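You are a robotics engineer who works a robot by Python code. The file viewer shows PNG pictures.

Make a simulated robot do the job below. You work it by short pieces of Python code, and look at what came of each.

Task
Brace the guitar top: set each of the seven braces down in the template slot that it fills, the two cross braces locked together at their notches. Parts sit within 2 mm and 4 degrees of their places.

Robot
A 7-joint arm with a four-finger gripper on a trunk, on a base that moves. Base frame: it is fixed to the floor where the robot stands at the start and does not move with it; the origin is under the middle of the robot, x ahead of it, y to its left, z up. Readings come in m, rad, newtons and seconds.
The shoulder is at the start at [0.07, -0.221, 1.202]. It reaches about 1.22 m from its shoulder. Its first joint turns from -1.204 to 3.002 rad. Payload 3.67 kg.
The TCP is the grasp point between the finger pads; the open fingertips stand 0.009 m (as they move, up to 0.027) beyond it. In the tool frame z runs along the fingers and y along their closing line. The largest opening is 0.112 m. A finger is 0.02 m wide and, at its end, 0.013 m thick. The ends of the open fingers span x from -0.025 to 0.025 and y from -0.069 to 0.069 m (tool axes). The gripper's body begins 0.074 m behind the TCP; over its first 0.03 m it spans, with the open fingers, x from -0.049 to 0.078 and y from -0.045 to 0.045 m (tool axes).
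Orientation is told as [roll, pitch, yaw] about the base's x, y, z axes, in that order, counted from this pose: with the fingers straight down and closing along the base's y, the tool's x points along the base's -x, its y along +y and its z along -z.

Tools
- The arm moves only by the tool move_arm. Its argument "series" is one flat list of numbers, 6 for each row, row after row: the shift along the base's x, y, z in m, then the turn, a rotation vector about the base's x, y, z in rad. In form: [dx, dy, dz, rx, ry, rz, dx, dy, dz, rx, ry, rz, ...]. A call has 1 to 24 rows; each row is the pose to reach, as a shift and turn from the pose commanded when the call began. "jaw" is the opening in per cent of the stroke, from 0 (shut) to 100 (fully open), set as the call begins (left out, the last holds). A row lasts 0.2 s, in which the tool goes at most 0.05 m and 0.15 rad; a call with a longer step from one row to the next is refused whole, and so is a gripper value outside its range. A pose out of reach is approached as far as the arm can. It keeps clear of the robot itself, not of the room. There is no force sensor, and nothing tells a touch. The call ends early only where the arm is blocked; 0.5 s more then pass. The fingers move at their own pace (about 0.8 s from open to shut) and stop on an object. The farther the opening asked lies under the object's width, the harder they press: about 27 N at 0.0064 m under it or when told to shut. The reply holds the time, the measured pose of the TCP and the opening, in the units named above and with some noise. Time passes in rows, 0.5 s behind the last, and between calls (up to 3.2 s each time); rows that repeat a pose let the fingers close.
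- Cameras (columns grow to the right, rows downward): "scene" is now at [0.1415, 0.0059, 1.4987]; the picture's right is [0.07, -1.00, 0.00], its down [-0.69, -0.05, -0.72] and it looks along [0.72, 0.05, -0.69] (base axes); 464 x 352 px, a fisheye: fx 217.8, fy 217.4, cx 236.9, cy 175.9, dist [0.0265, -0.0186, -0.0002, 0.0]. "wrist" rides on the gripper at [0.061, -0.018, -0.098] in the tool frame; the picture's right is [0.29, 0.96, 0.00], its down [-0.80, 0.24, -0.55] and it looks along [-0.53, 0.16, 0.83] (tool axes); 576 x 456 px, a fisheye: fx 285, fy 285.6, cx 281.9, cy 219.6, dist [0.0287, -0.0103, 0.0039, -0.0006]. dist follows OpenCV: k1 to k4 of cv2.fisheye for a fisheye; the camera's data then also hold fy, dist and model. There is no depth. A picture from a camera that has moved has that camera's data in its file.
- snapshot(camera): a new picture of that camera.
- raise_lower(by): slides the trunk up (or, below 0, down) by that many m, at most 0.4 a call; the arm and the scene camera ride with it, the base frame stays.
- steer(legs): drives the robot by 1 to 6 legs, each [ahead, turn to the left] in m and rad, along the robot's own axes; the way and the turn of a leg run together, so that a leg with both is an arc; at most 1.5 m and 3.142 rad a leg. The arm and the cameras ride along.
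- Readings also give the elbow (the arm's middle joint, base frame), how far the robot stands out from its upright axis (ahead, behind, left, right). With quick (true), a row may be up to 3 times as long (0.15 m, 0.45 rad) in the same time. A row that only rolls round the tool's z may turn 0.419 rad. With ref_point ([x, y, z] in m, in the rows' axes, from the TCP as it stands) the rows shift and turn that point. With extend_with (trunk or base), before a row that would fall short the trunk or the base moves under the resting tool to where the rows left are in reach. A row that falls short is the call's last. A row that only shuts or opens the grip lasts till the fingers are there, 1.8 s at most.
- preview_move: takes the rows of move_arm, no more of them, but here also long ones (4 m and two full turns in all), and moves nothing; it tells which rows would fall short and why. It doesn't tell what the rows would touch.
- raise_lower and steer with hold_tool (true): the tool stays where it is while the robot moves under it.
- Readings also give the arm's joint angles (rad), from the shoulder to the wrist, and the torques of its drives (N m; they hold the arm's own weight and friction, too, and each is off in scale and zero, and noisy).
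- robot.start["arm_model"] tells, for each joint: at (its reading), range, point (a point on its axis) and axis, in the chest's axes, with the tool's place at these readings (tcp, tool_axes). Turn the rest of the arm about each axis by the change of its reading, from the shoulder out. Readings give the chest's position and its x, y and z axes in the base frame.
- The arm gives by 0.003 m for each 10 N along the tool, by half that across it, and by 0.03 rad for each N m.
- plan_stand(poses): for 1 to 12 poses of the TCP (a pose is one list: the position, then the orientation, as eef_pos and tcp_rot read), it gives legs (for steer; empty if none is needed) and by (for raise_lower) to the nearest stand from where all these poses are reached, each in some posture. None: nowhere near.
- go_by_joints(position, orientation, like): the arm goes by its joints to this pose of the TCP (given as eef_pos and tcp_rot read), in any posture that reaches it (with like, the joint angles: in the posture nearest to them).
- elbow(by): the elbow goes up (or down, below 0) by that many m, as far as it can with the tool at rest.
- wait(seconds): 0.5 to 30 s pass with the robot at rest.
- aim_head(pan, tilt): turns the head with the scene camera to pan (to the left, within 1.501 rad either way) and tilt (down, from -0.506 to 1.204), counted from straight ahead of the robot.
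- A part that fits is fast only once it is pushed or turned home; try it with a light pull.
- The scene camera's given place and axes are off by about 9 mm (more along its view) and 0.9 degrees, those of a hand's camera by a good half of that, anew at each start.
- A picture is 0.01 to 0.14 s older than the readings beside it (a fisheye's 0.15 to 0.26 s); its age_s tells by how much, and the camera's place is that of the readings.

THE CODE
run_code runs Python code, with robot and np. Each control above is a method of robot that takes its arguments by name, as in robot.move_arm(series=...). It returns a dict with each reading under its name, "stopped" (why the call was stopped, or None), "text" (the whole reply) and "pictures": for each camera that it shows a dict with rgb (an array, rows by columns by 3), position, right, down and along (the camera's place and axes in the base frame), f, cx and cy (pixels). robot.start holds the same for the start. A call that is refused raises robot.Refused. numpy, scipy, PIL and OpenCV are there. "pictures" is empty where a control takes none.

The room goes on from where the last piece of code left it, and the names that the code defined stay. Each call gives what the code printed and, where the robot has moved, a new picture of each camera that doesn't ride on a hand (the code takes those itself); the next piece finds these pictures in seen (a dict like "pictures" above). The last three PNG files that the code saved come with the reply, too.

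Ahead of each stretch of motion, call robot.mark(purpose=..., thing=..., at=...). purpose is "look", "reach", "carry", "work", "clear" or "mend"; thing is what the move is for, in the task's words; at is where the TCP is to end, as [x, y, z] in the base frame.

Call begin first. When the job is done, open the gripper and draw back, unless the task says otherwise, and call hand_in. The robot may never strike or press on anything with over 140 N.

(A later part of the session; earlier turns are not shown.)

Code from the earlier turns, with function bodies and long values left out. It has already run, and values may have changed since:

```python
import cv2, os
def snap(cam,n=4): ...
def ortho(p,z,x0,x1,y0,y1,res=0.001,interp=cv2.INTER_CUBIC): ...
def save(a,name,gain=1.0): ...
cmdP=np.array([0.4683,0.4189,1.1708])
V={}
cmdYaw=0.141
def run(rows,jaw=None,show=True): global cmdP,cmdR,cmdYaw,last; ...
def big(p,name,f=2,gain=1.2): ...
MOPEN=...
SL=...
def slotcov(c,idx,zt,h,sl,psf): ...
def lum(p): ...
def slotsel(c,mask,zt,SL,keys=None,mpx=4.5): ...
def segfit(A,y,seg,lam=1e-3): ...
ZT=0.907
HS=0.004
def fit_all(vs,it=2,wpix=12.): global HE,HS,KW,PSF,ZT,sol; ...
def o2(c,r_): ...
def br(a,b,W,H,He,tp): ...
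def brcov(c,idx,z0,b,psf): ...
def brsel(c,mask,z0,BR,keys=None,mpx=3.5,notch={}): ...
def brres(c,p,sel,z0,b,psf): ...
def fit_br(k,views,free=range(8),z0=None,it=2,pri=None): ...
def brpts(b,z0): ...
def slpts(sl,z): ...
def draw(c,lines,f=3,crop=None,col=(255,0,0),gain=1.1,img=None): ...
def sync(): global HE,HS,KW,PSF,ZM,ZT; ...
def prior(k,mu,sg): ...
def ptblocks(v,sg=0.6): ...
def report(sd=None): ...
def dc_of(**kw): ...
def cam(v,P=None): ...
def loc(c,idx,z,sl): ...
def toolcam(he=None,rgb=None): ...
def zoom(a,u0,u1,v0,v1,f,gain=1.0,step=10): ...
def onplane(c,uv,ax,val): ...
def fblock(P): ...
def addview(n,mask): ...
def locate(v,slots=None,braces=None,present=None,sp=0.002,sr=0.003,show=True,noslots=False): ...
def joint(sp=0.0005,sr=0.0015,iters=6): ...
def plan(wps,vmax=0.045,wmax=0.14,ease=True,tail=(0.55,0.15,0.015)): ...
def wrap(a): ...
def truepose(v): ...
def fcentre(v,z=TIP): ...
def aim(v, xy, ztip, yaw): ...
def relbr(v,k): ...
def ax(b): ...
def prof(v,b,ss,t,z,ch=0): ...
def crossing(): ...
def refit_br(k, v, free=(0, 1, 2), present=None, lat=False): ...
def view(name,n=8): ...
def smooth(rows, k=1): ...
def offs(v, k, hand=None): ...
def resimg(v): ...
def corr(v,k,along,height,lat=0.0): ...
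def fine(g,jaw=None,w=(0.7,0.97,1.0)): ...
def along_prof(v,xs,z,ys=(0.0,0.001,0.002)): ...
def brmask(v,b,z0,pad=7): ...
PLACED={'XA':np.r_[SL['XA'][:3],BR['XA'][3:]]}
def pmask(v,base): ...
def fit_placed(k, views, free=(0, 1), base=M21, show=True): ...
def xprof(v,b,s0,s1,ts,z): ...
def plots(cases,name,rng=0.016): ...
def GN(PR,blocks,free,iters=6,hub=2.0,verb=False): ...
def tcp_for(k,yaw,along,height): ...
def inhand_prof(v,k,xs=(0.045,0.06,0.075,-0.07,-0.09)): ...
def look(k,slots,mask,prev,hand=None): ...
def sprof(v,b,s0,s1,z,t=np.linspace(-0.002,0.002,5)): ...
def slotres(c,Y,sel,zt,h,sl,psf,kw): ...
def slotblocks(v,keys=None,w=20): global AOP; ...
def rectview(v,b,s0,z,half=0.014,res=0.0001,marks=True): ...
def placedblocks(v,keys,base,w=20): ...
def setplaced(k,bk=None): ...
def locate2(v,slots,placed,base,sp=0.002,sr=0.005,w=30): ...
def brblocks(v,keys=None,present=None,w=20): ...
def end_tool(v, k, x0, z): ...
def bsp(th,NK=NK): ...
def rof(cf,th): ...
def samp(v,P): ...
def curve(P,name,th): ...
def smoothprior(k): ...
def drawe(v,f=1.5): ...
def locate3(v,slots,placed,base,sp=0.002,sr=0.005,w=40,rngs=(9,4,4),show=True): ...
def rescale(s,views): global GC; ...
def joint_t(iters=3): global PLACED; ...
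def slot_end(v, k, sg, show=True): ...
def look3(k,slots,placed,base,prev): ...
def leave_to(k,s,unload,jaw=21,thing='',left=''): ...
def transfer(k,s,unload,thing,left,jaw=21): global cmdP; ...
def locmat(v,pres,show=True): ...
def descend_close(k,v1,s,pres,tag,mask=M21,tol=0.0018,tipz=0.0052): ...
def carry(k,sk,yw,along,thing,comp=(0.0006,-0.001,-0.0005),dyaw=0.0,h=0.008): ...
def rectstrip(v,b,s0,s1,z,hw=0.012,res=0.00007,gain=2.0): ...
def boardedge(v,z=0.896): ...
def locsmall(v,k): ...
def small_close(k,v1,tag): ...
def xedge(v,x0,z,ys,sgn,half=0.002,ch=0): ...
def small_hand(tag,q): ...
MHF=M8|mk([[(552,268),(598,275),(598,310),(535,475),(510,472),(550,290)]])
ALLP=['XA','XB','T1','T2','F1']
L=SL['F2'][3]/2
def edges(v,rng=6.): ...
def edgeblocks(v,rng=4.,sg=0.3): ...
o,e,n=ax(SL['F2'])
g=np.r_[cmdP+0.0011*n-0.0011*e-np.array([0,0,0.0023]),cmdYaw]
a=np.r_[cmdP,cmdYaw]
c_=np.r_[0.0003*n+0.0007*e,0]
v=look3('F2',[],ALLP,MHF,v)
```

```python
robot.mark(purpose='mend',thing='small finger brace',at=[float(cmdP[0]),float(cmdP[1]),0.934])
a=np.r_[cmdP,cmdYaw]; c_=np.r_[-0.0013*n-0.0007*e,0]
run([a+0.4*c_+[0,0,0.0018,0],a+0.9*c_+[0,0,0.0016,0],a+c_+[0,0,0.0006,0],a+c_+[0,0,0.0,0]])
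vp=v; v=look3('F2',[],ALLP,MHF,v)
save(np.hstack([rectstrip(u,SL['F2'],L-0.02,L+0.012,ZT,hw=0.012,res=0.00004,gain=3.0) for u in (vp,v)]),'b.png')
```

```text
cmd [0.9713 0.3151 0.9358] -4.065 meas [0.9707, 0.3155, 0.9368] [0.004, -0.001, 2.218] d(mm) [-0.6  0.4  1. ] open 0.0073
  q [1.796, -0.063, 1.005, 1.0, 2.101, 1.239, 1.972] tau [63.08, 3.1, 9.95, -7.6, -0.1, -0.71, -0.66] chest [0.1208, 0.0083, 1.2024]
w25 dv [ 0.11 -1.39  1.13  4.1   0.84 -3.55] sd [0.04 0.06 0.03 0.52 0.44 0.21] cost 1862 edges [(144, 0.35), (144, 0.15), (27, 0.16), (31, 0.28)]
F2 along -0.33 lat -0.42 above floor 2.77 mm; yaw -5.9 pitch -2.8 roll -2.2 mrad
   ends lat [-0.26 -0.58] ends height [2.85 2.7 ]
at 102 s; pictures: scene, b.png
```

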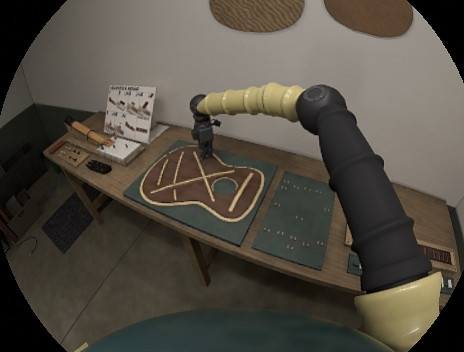

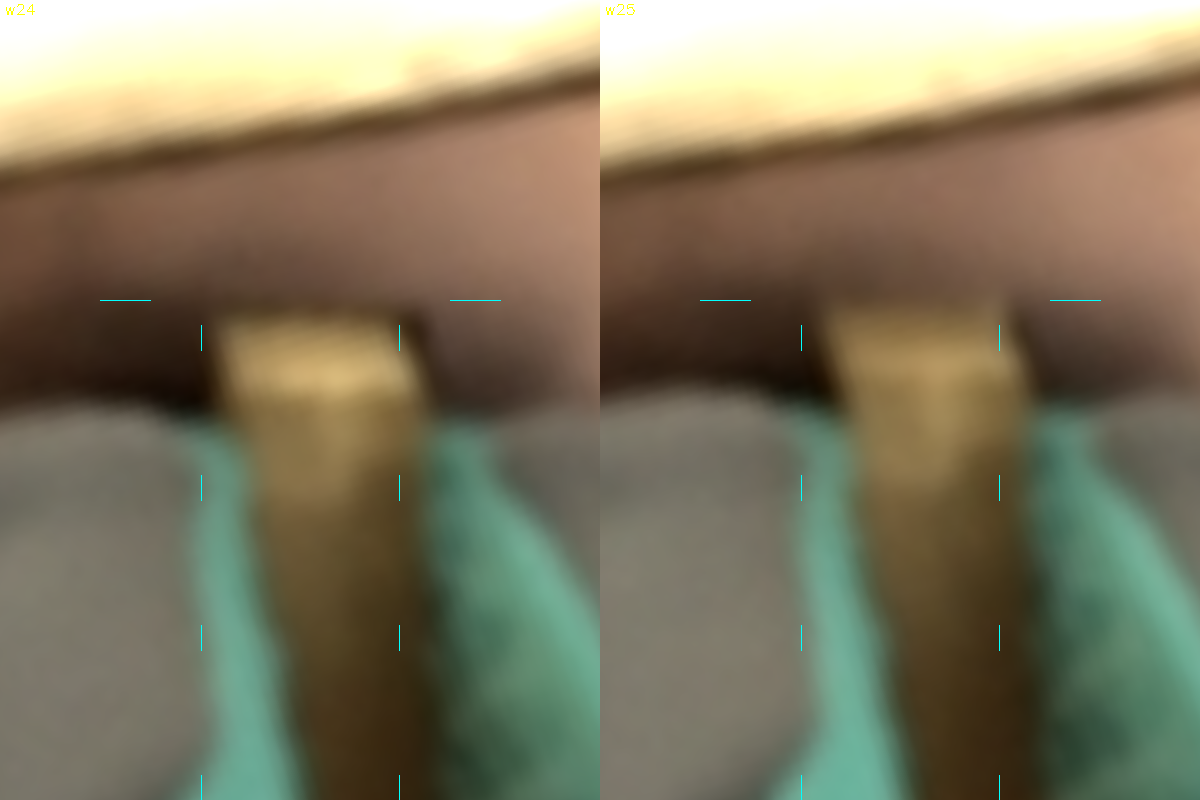

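```python
robot.mark(purpose='carry',thing='small finger brace',at=[float(cmdP[0]),float(cmdP[1]),0.9335])
a=np.r_[cmdP,cmdYaw]
run([a+[0,0,-0.0025,0],a+[0,0,-0.0046,0],a+[0,0,-0.005,0]])
v=look3('F2',[],ALLP,MHF,v)
```

```text
cmd [0.9713 0.3151 0.9308] -4.065 meas [0.9711, 0.3147, 0.934] [-0.001, -0.005, 2.217] d(mm) [-0.2 -0.4  3.2] open 0.0073
  q [1.792, -0.061, 1.005, 1.0, 2.101, 1.232, 1.97] tau [58.6, 3.15, 9.61, -6.01, -0.17, -0.6, -0.6] chest [0.1204, 0.0082, 1.2025]
w26 dv [-0.47 -0.54  0.46  0.37  2.83 -1.22] sd [0.03 0.06 0.03 0.53 0.45 0.21] cost 1952 edges [(144, 0.39), (143, 0.16), (26, 0.23), (31, 0.27)]
F2 along -0.55 lat -0.49 above floor -0.70 mm; yaw -4.6 pitch -5.0 roll -1.0 mrad
   ends lat [-0.37 -0.61] ends height [-0.56 -0.83]
at 103 s; pictures: scene
```

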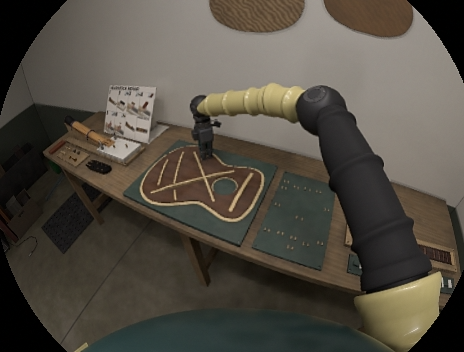

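```python
setplaced('F2','Fn')
robot.mark(purpose='clear',thing='small finger brace',at=[0.89,0.26,1.10])
a=np.r_[cmdP,cmdYaw]; keep=cmdP.copy()
first=[a+[0,0,0.0025,0],a+[0,0,0.01,0],a+[0,0,0.03,0]]
cmdP=first[-1][:3].copy(); rows=smooth(plan([(cmdP[0]-0.008,cmdP[1]-0.005,1.0,cmdYaw),(0.89,0.26,1.10,cmdYaw)],vmax=0.04)); cmdP=keep
run(np.vstack([first,rows]),jaw=100)
view('fin',24); addview('fin',MOPEN); big(V['fin'],'a.png',f=2.5)
ALLP=list(PLACED); locate3('fin',[],[],MOPEN,rngs=(8,4,4))
B3=(0.66,1.06,0.04,0.56); save(ortho(cam('fin'),ZT,*B3,res=0.0004)*1.15,'b.png')
```

```text
cmd [0.89 0.26 1.1 ] -4.065 meas [0.8905, 0.2584, 1.1] [0.0, 0.0, 2.216] d(mm) [ 0.5 -1.6  0. ] open 0.1115
  q [2.063, 0.115, 1.073, 1.37, 2.157, 1.295, 2.114] tau [56.41, 4.22, 12.1, -8.57, 0.08, -0.18, -0.47] chest [0.1209, 0.0082, 1.2024]
fin dv [-2.27  1.45  1.23 -0.78 -4.24  2.91] sd [0.14 0.11 0.07 0.43 0.57 0.27] cost 500 edges [(287, 0.1), (301, 0.08), (48, 0.09), (58, 0.08)]
at 105 s; pictures: scene, a.png, b.png
```

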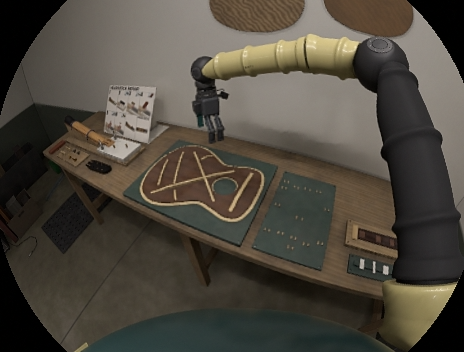

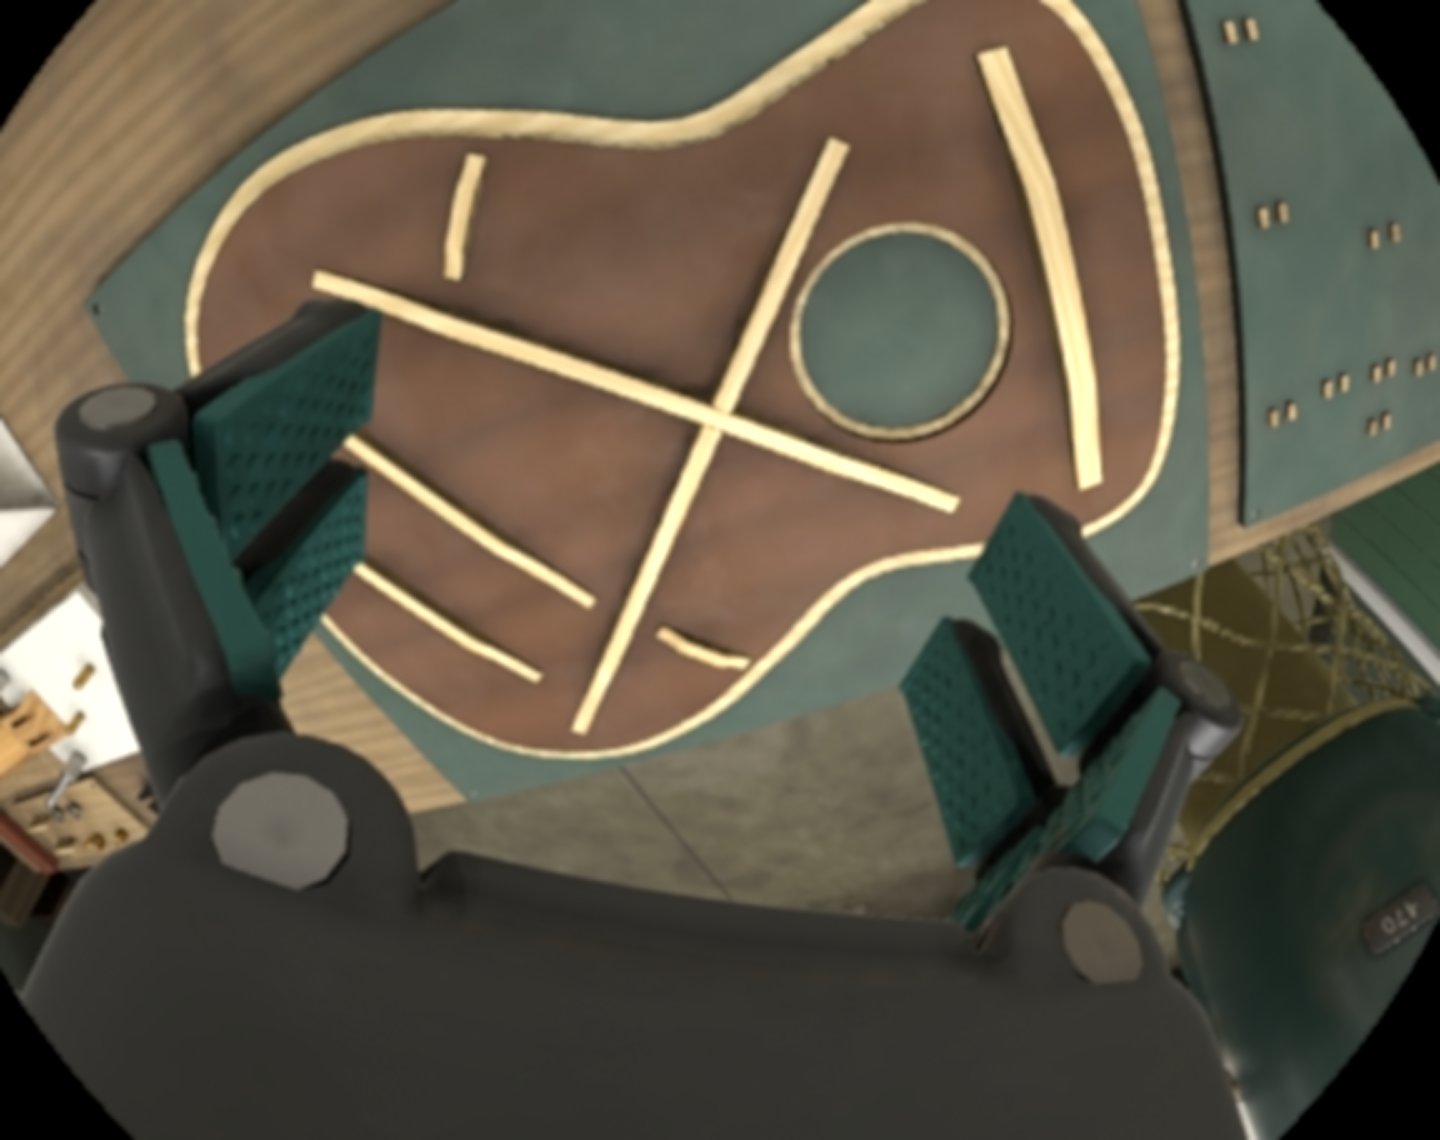

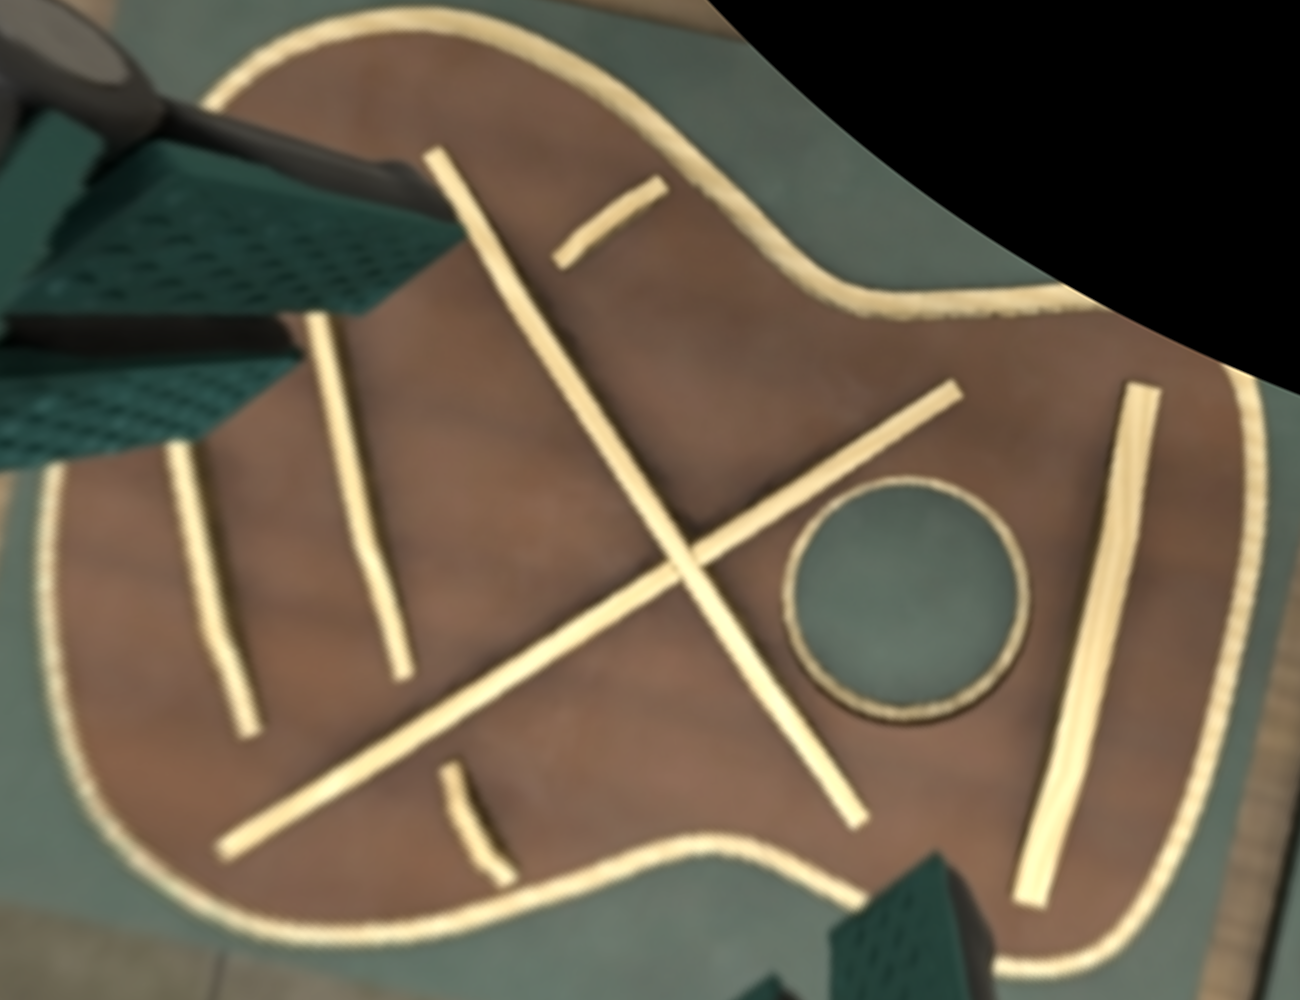

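```python
Ls=[]
for k in PLACED:
    b=np.r_[SL[k][:3],PLACED[k][3:]]
    if k=='XA': b[3]=0.3448
    if k[0]=='F': b[3]=0.0528; b[4]=0.0072
    L_=b[3]/2;W=b[4]/2;H,He,tp=b[5:8];o,e,n=ax(b)
    pf=[(-L_,He),(-L_+tp,H),(L_-tp,H),(L_,He)]
    Ls.append([o+e*s+n*W+[0,0,ZT-HS+h] for s,h in pf]+[o+e*s-n*W+[0,0,ZT-HS+h] for s,h in pf[::-1]]+[o-e*L_+n*W+[0,0,ZT-HS+He]])
save(draw(cam('fin'),Ls,4,(110,460,5,305)),'a.png')
S2=snap('scene',16); save(cv2.resize(S2['rgb'][130:250,120:290],None,fx=8,fy=8,interpolation=cv2.INTER_CUBIC),'b.png',1.4)
```

```text
at 105 s; pictures: a.png, b.png
```

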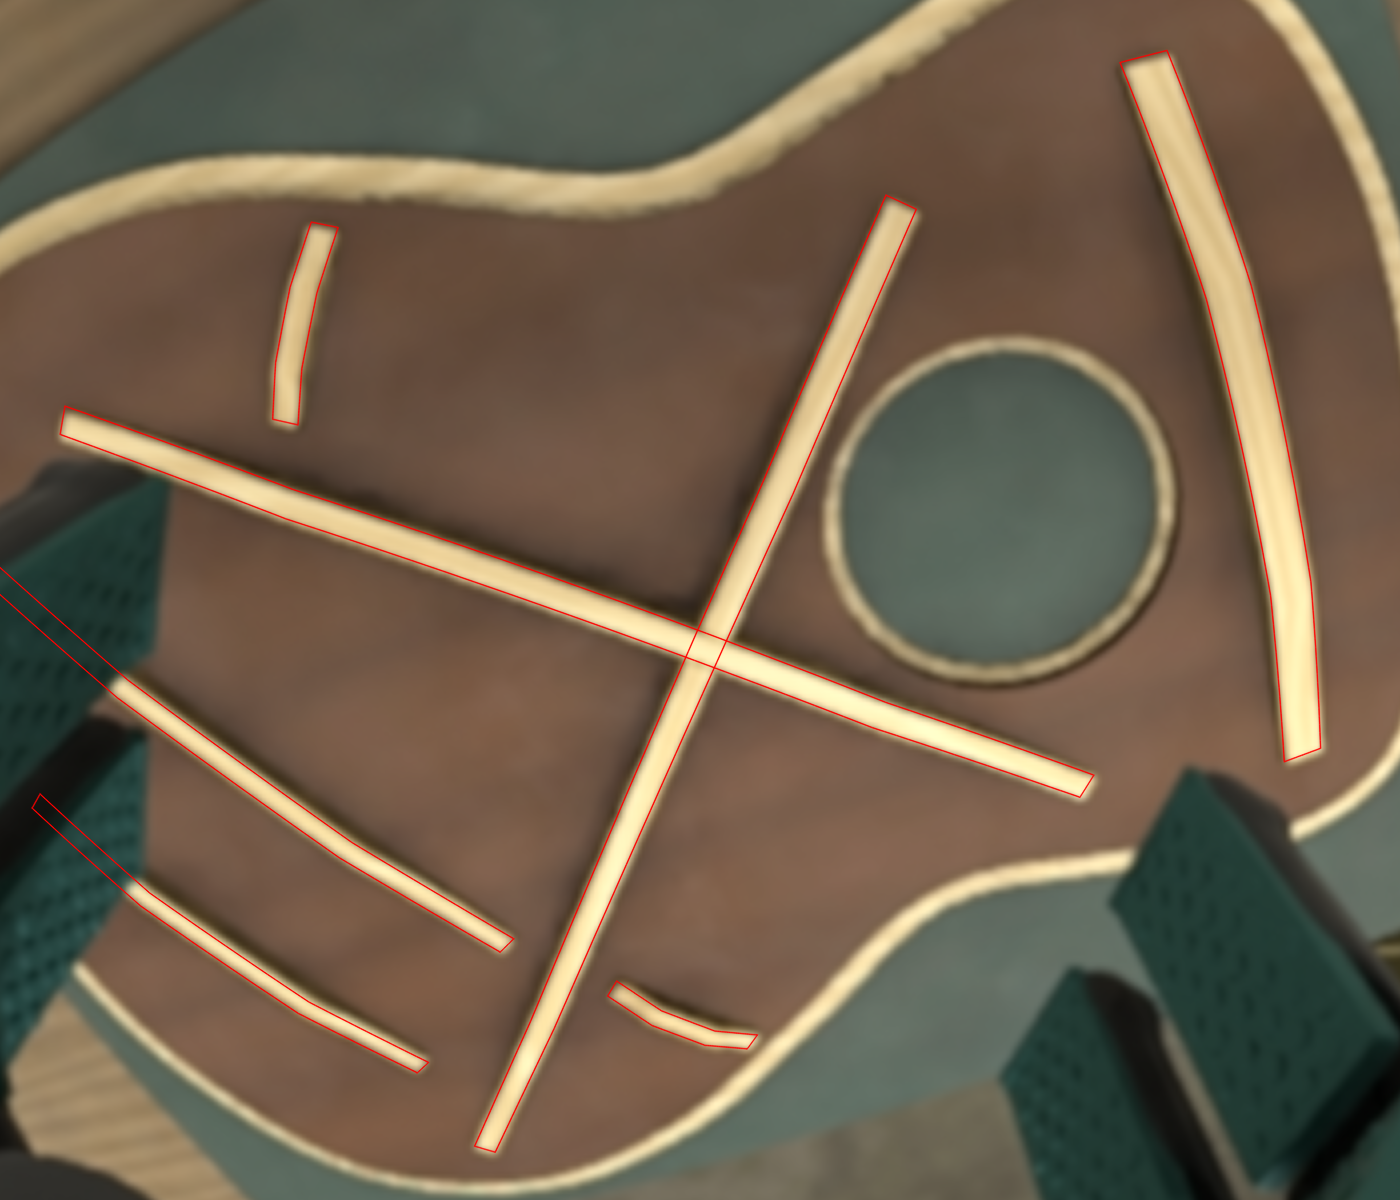

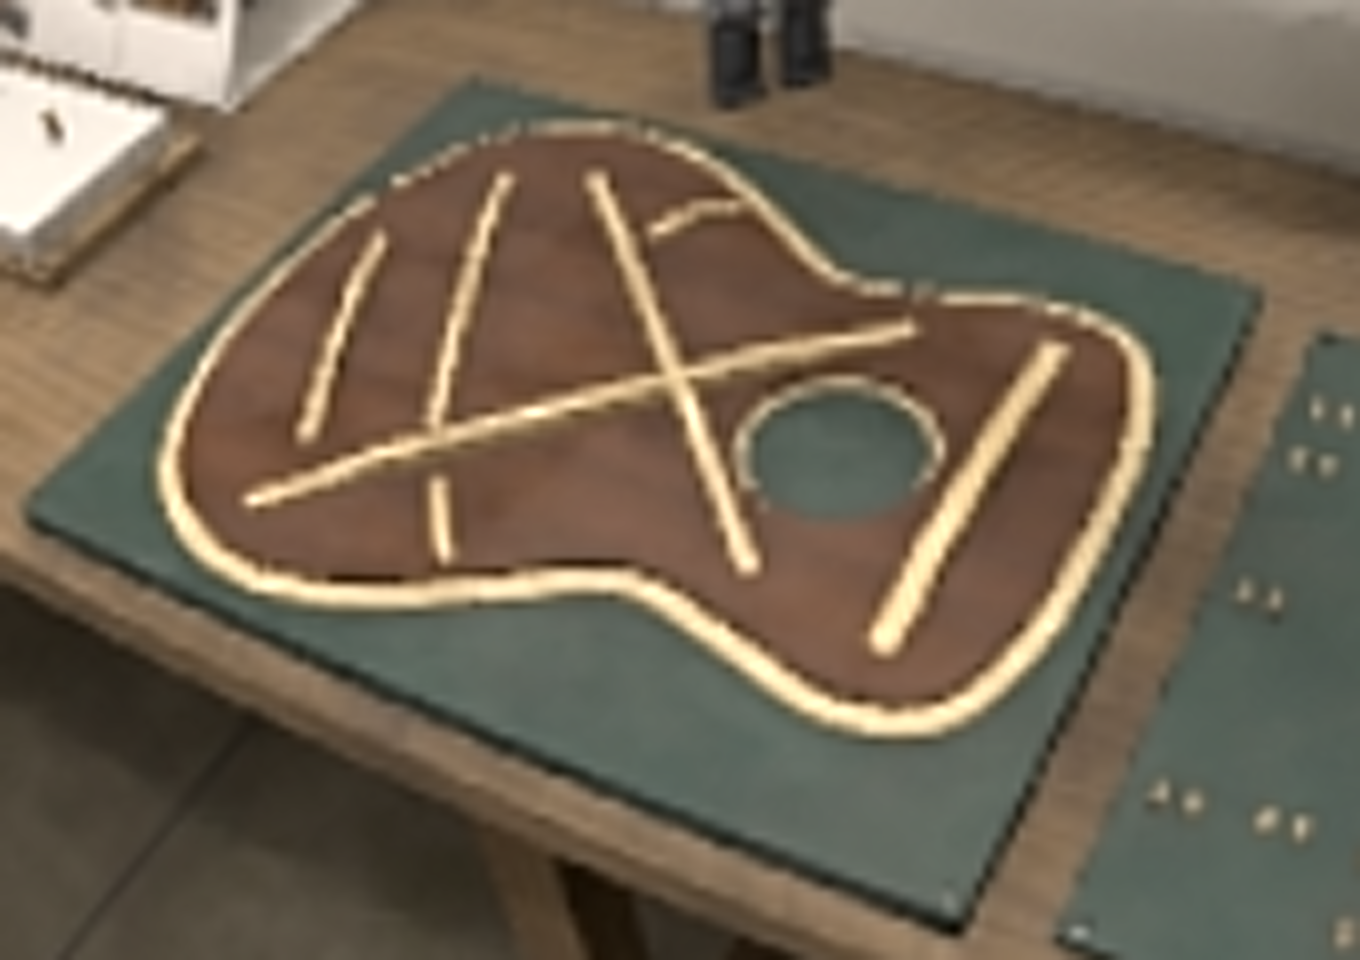

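Request:
hand_in()

```text
Handed in.
```

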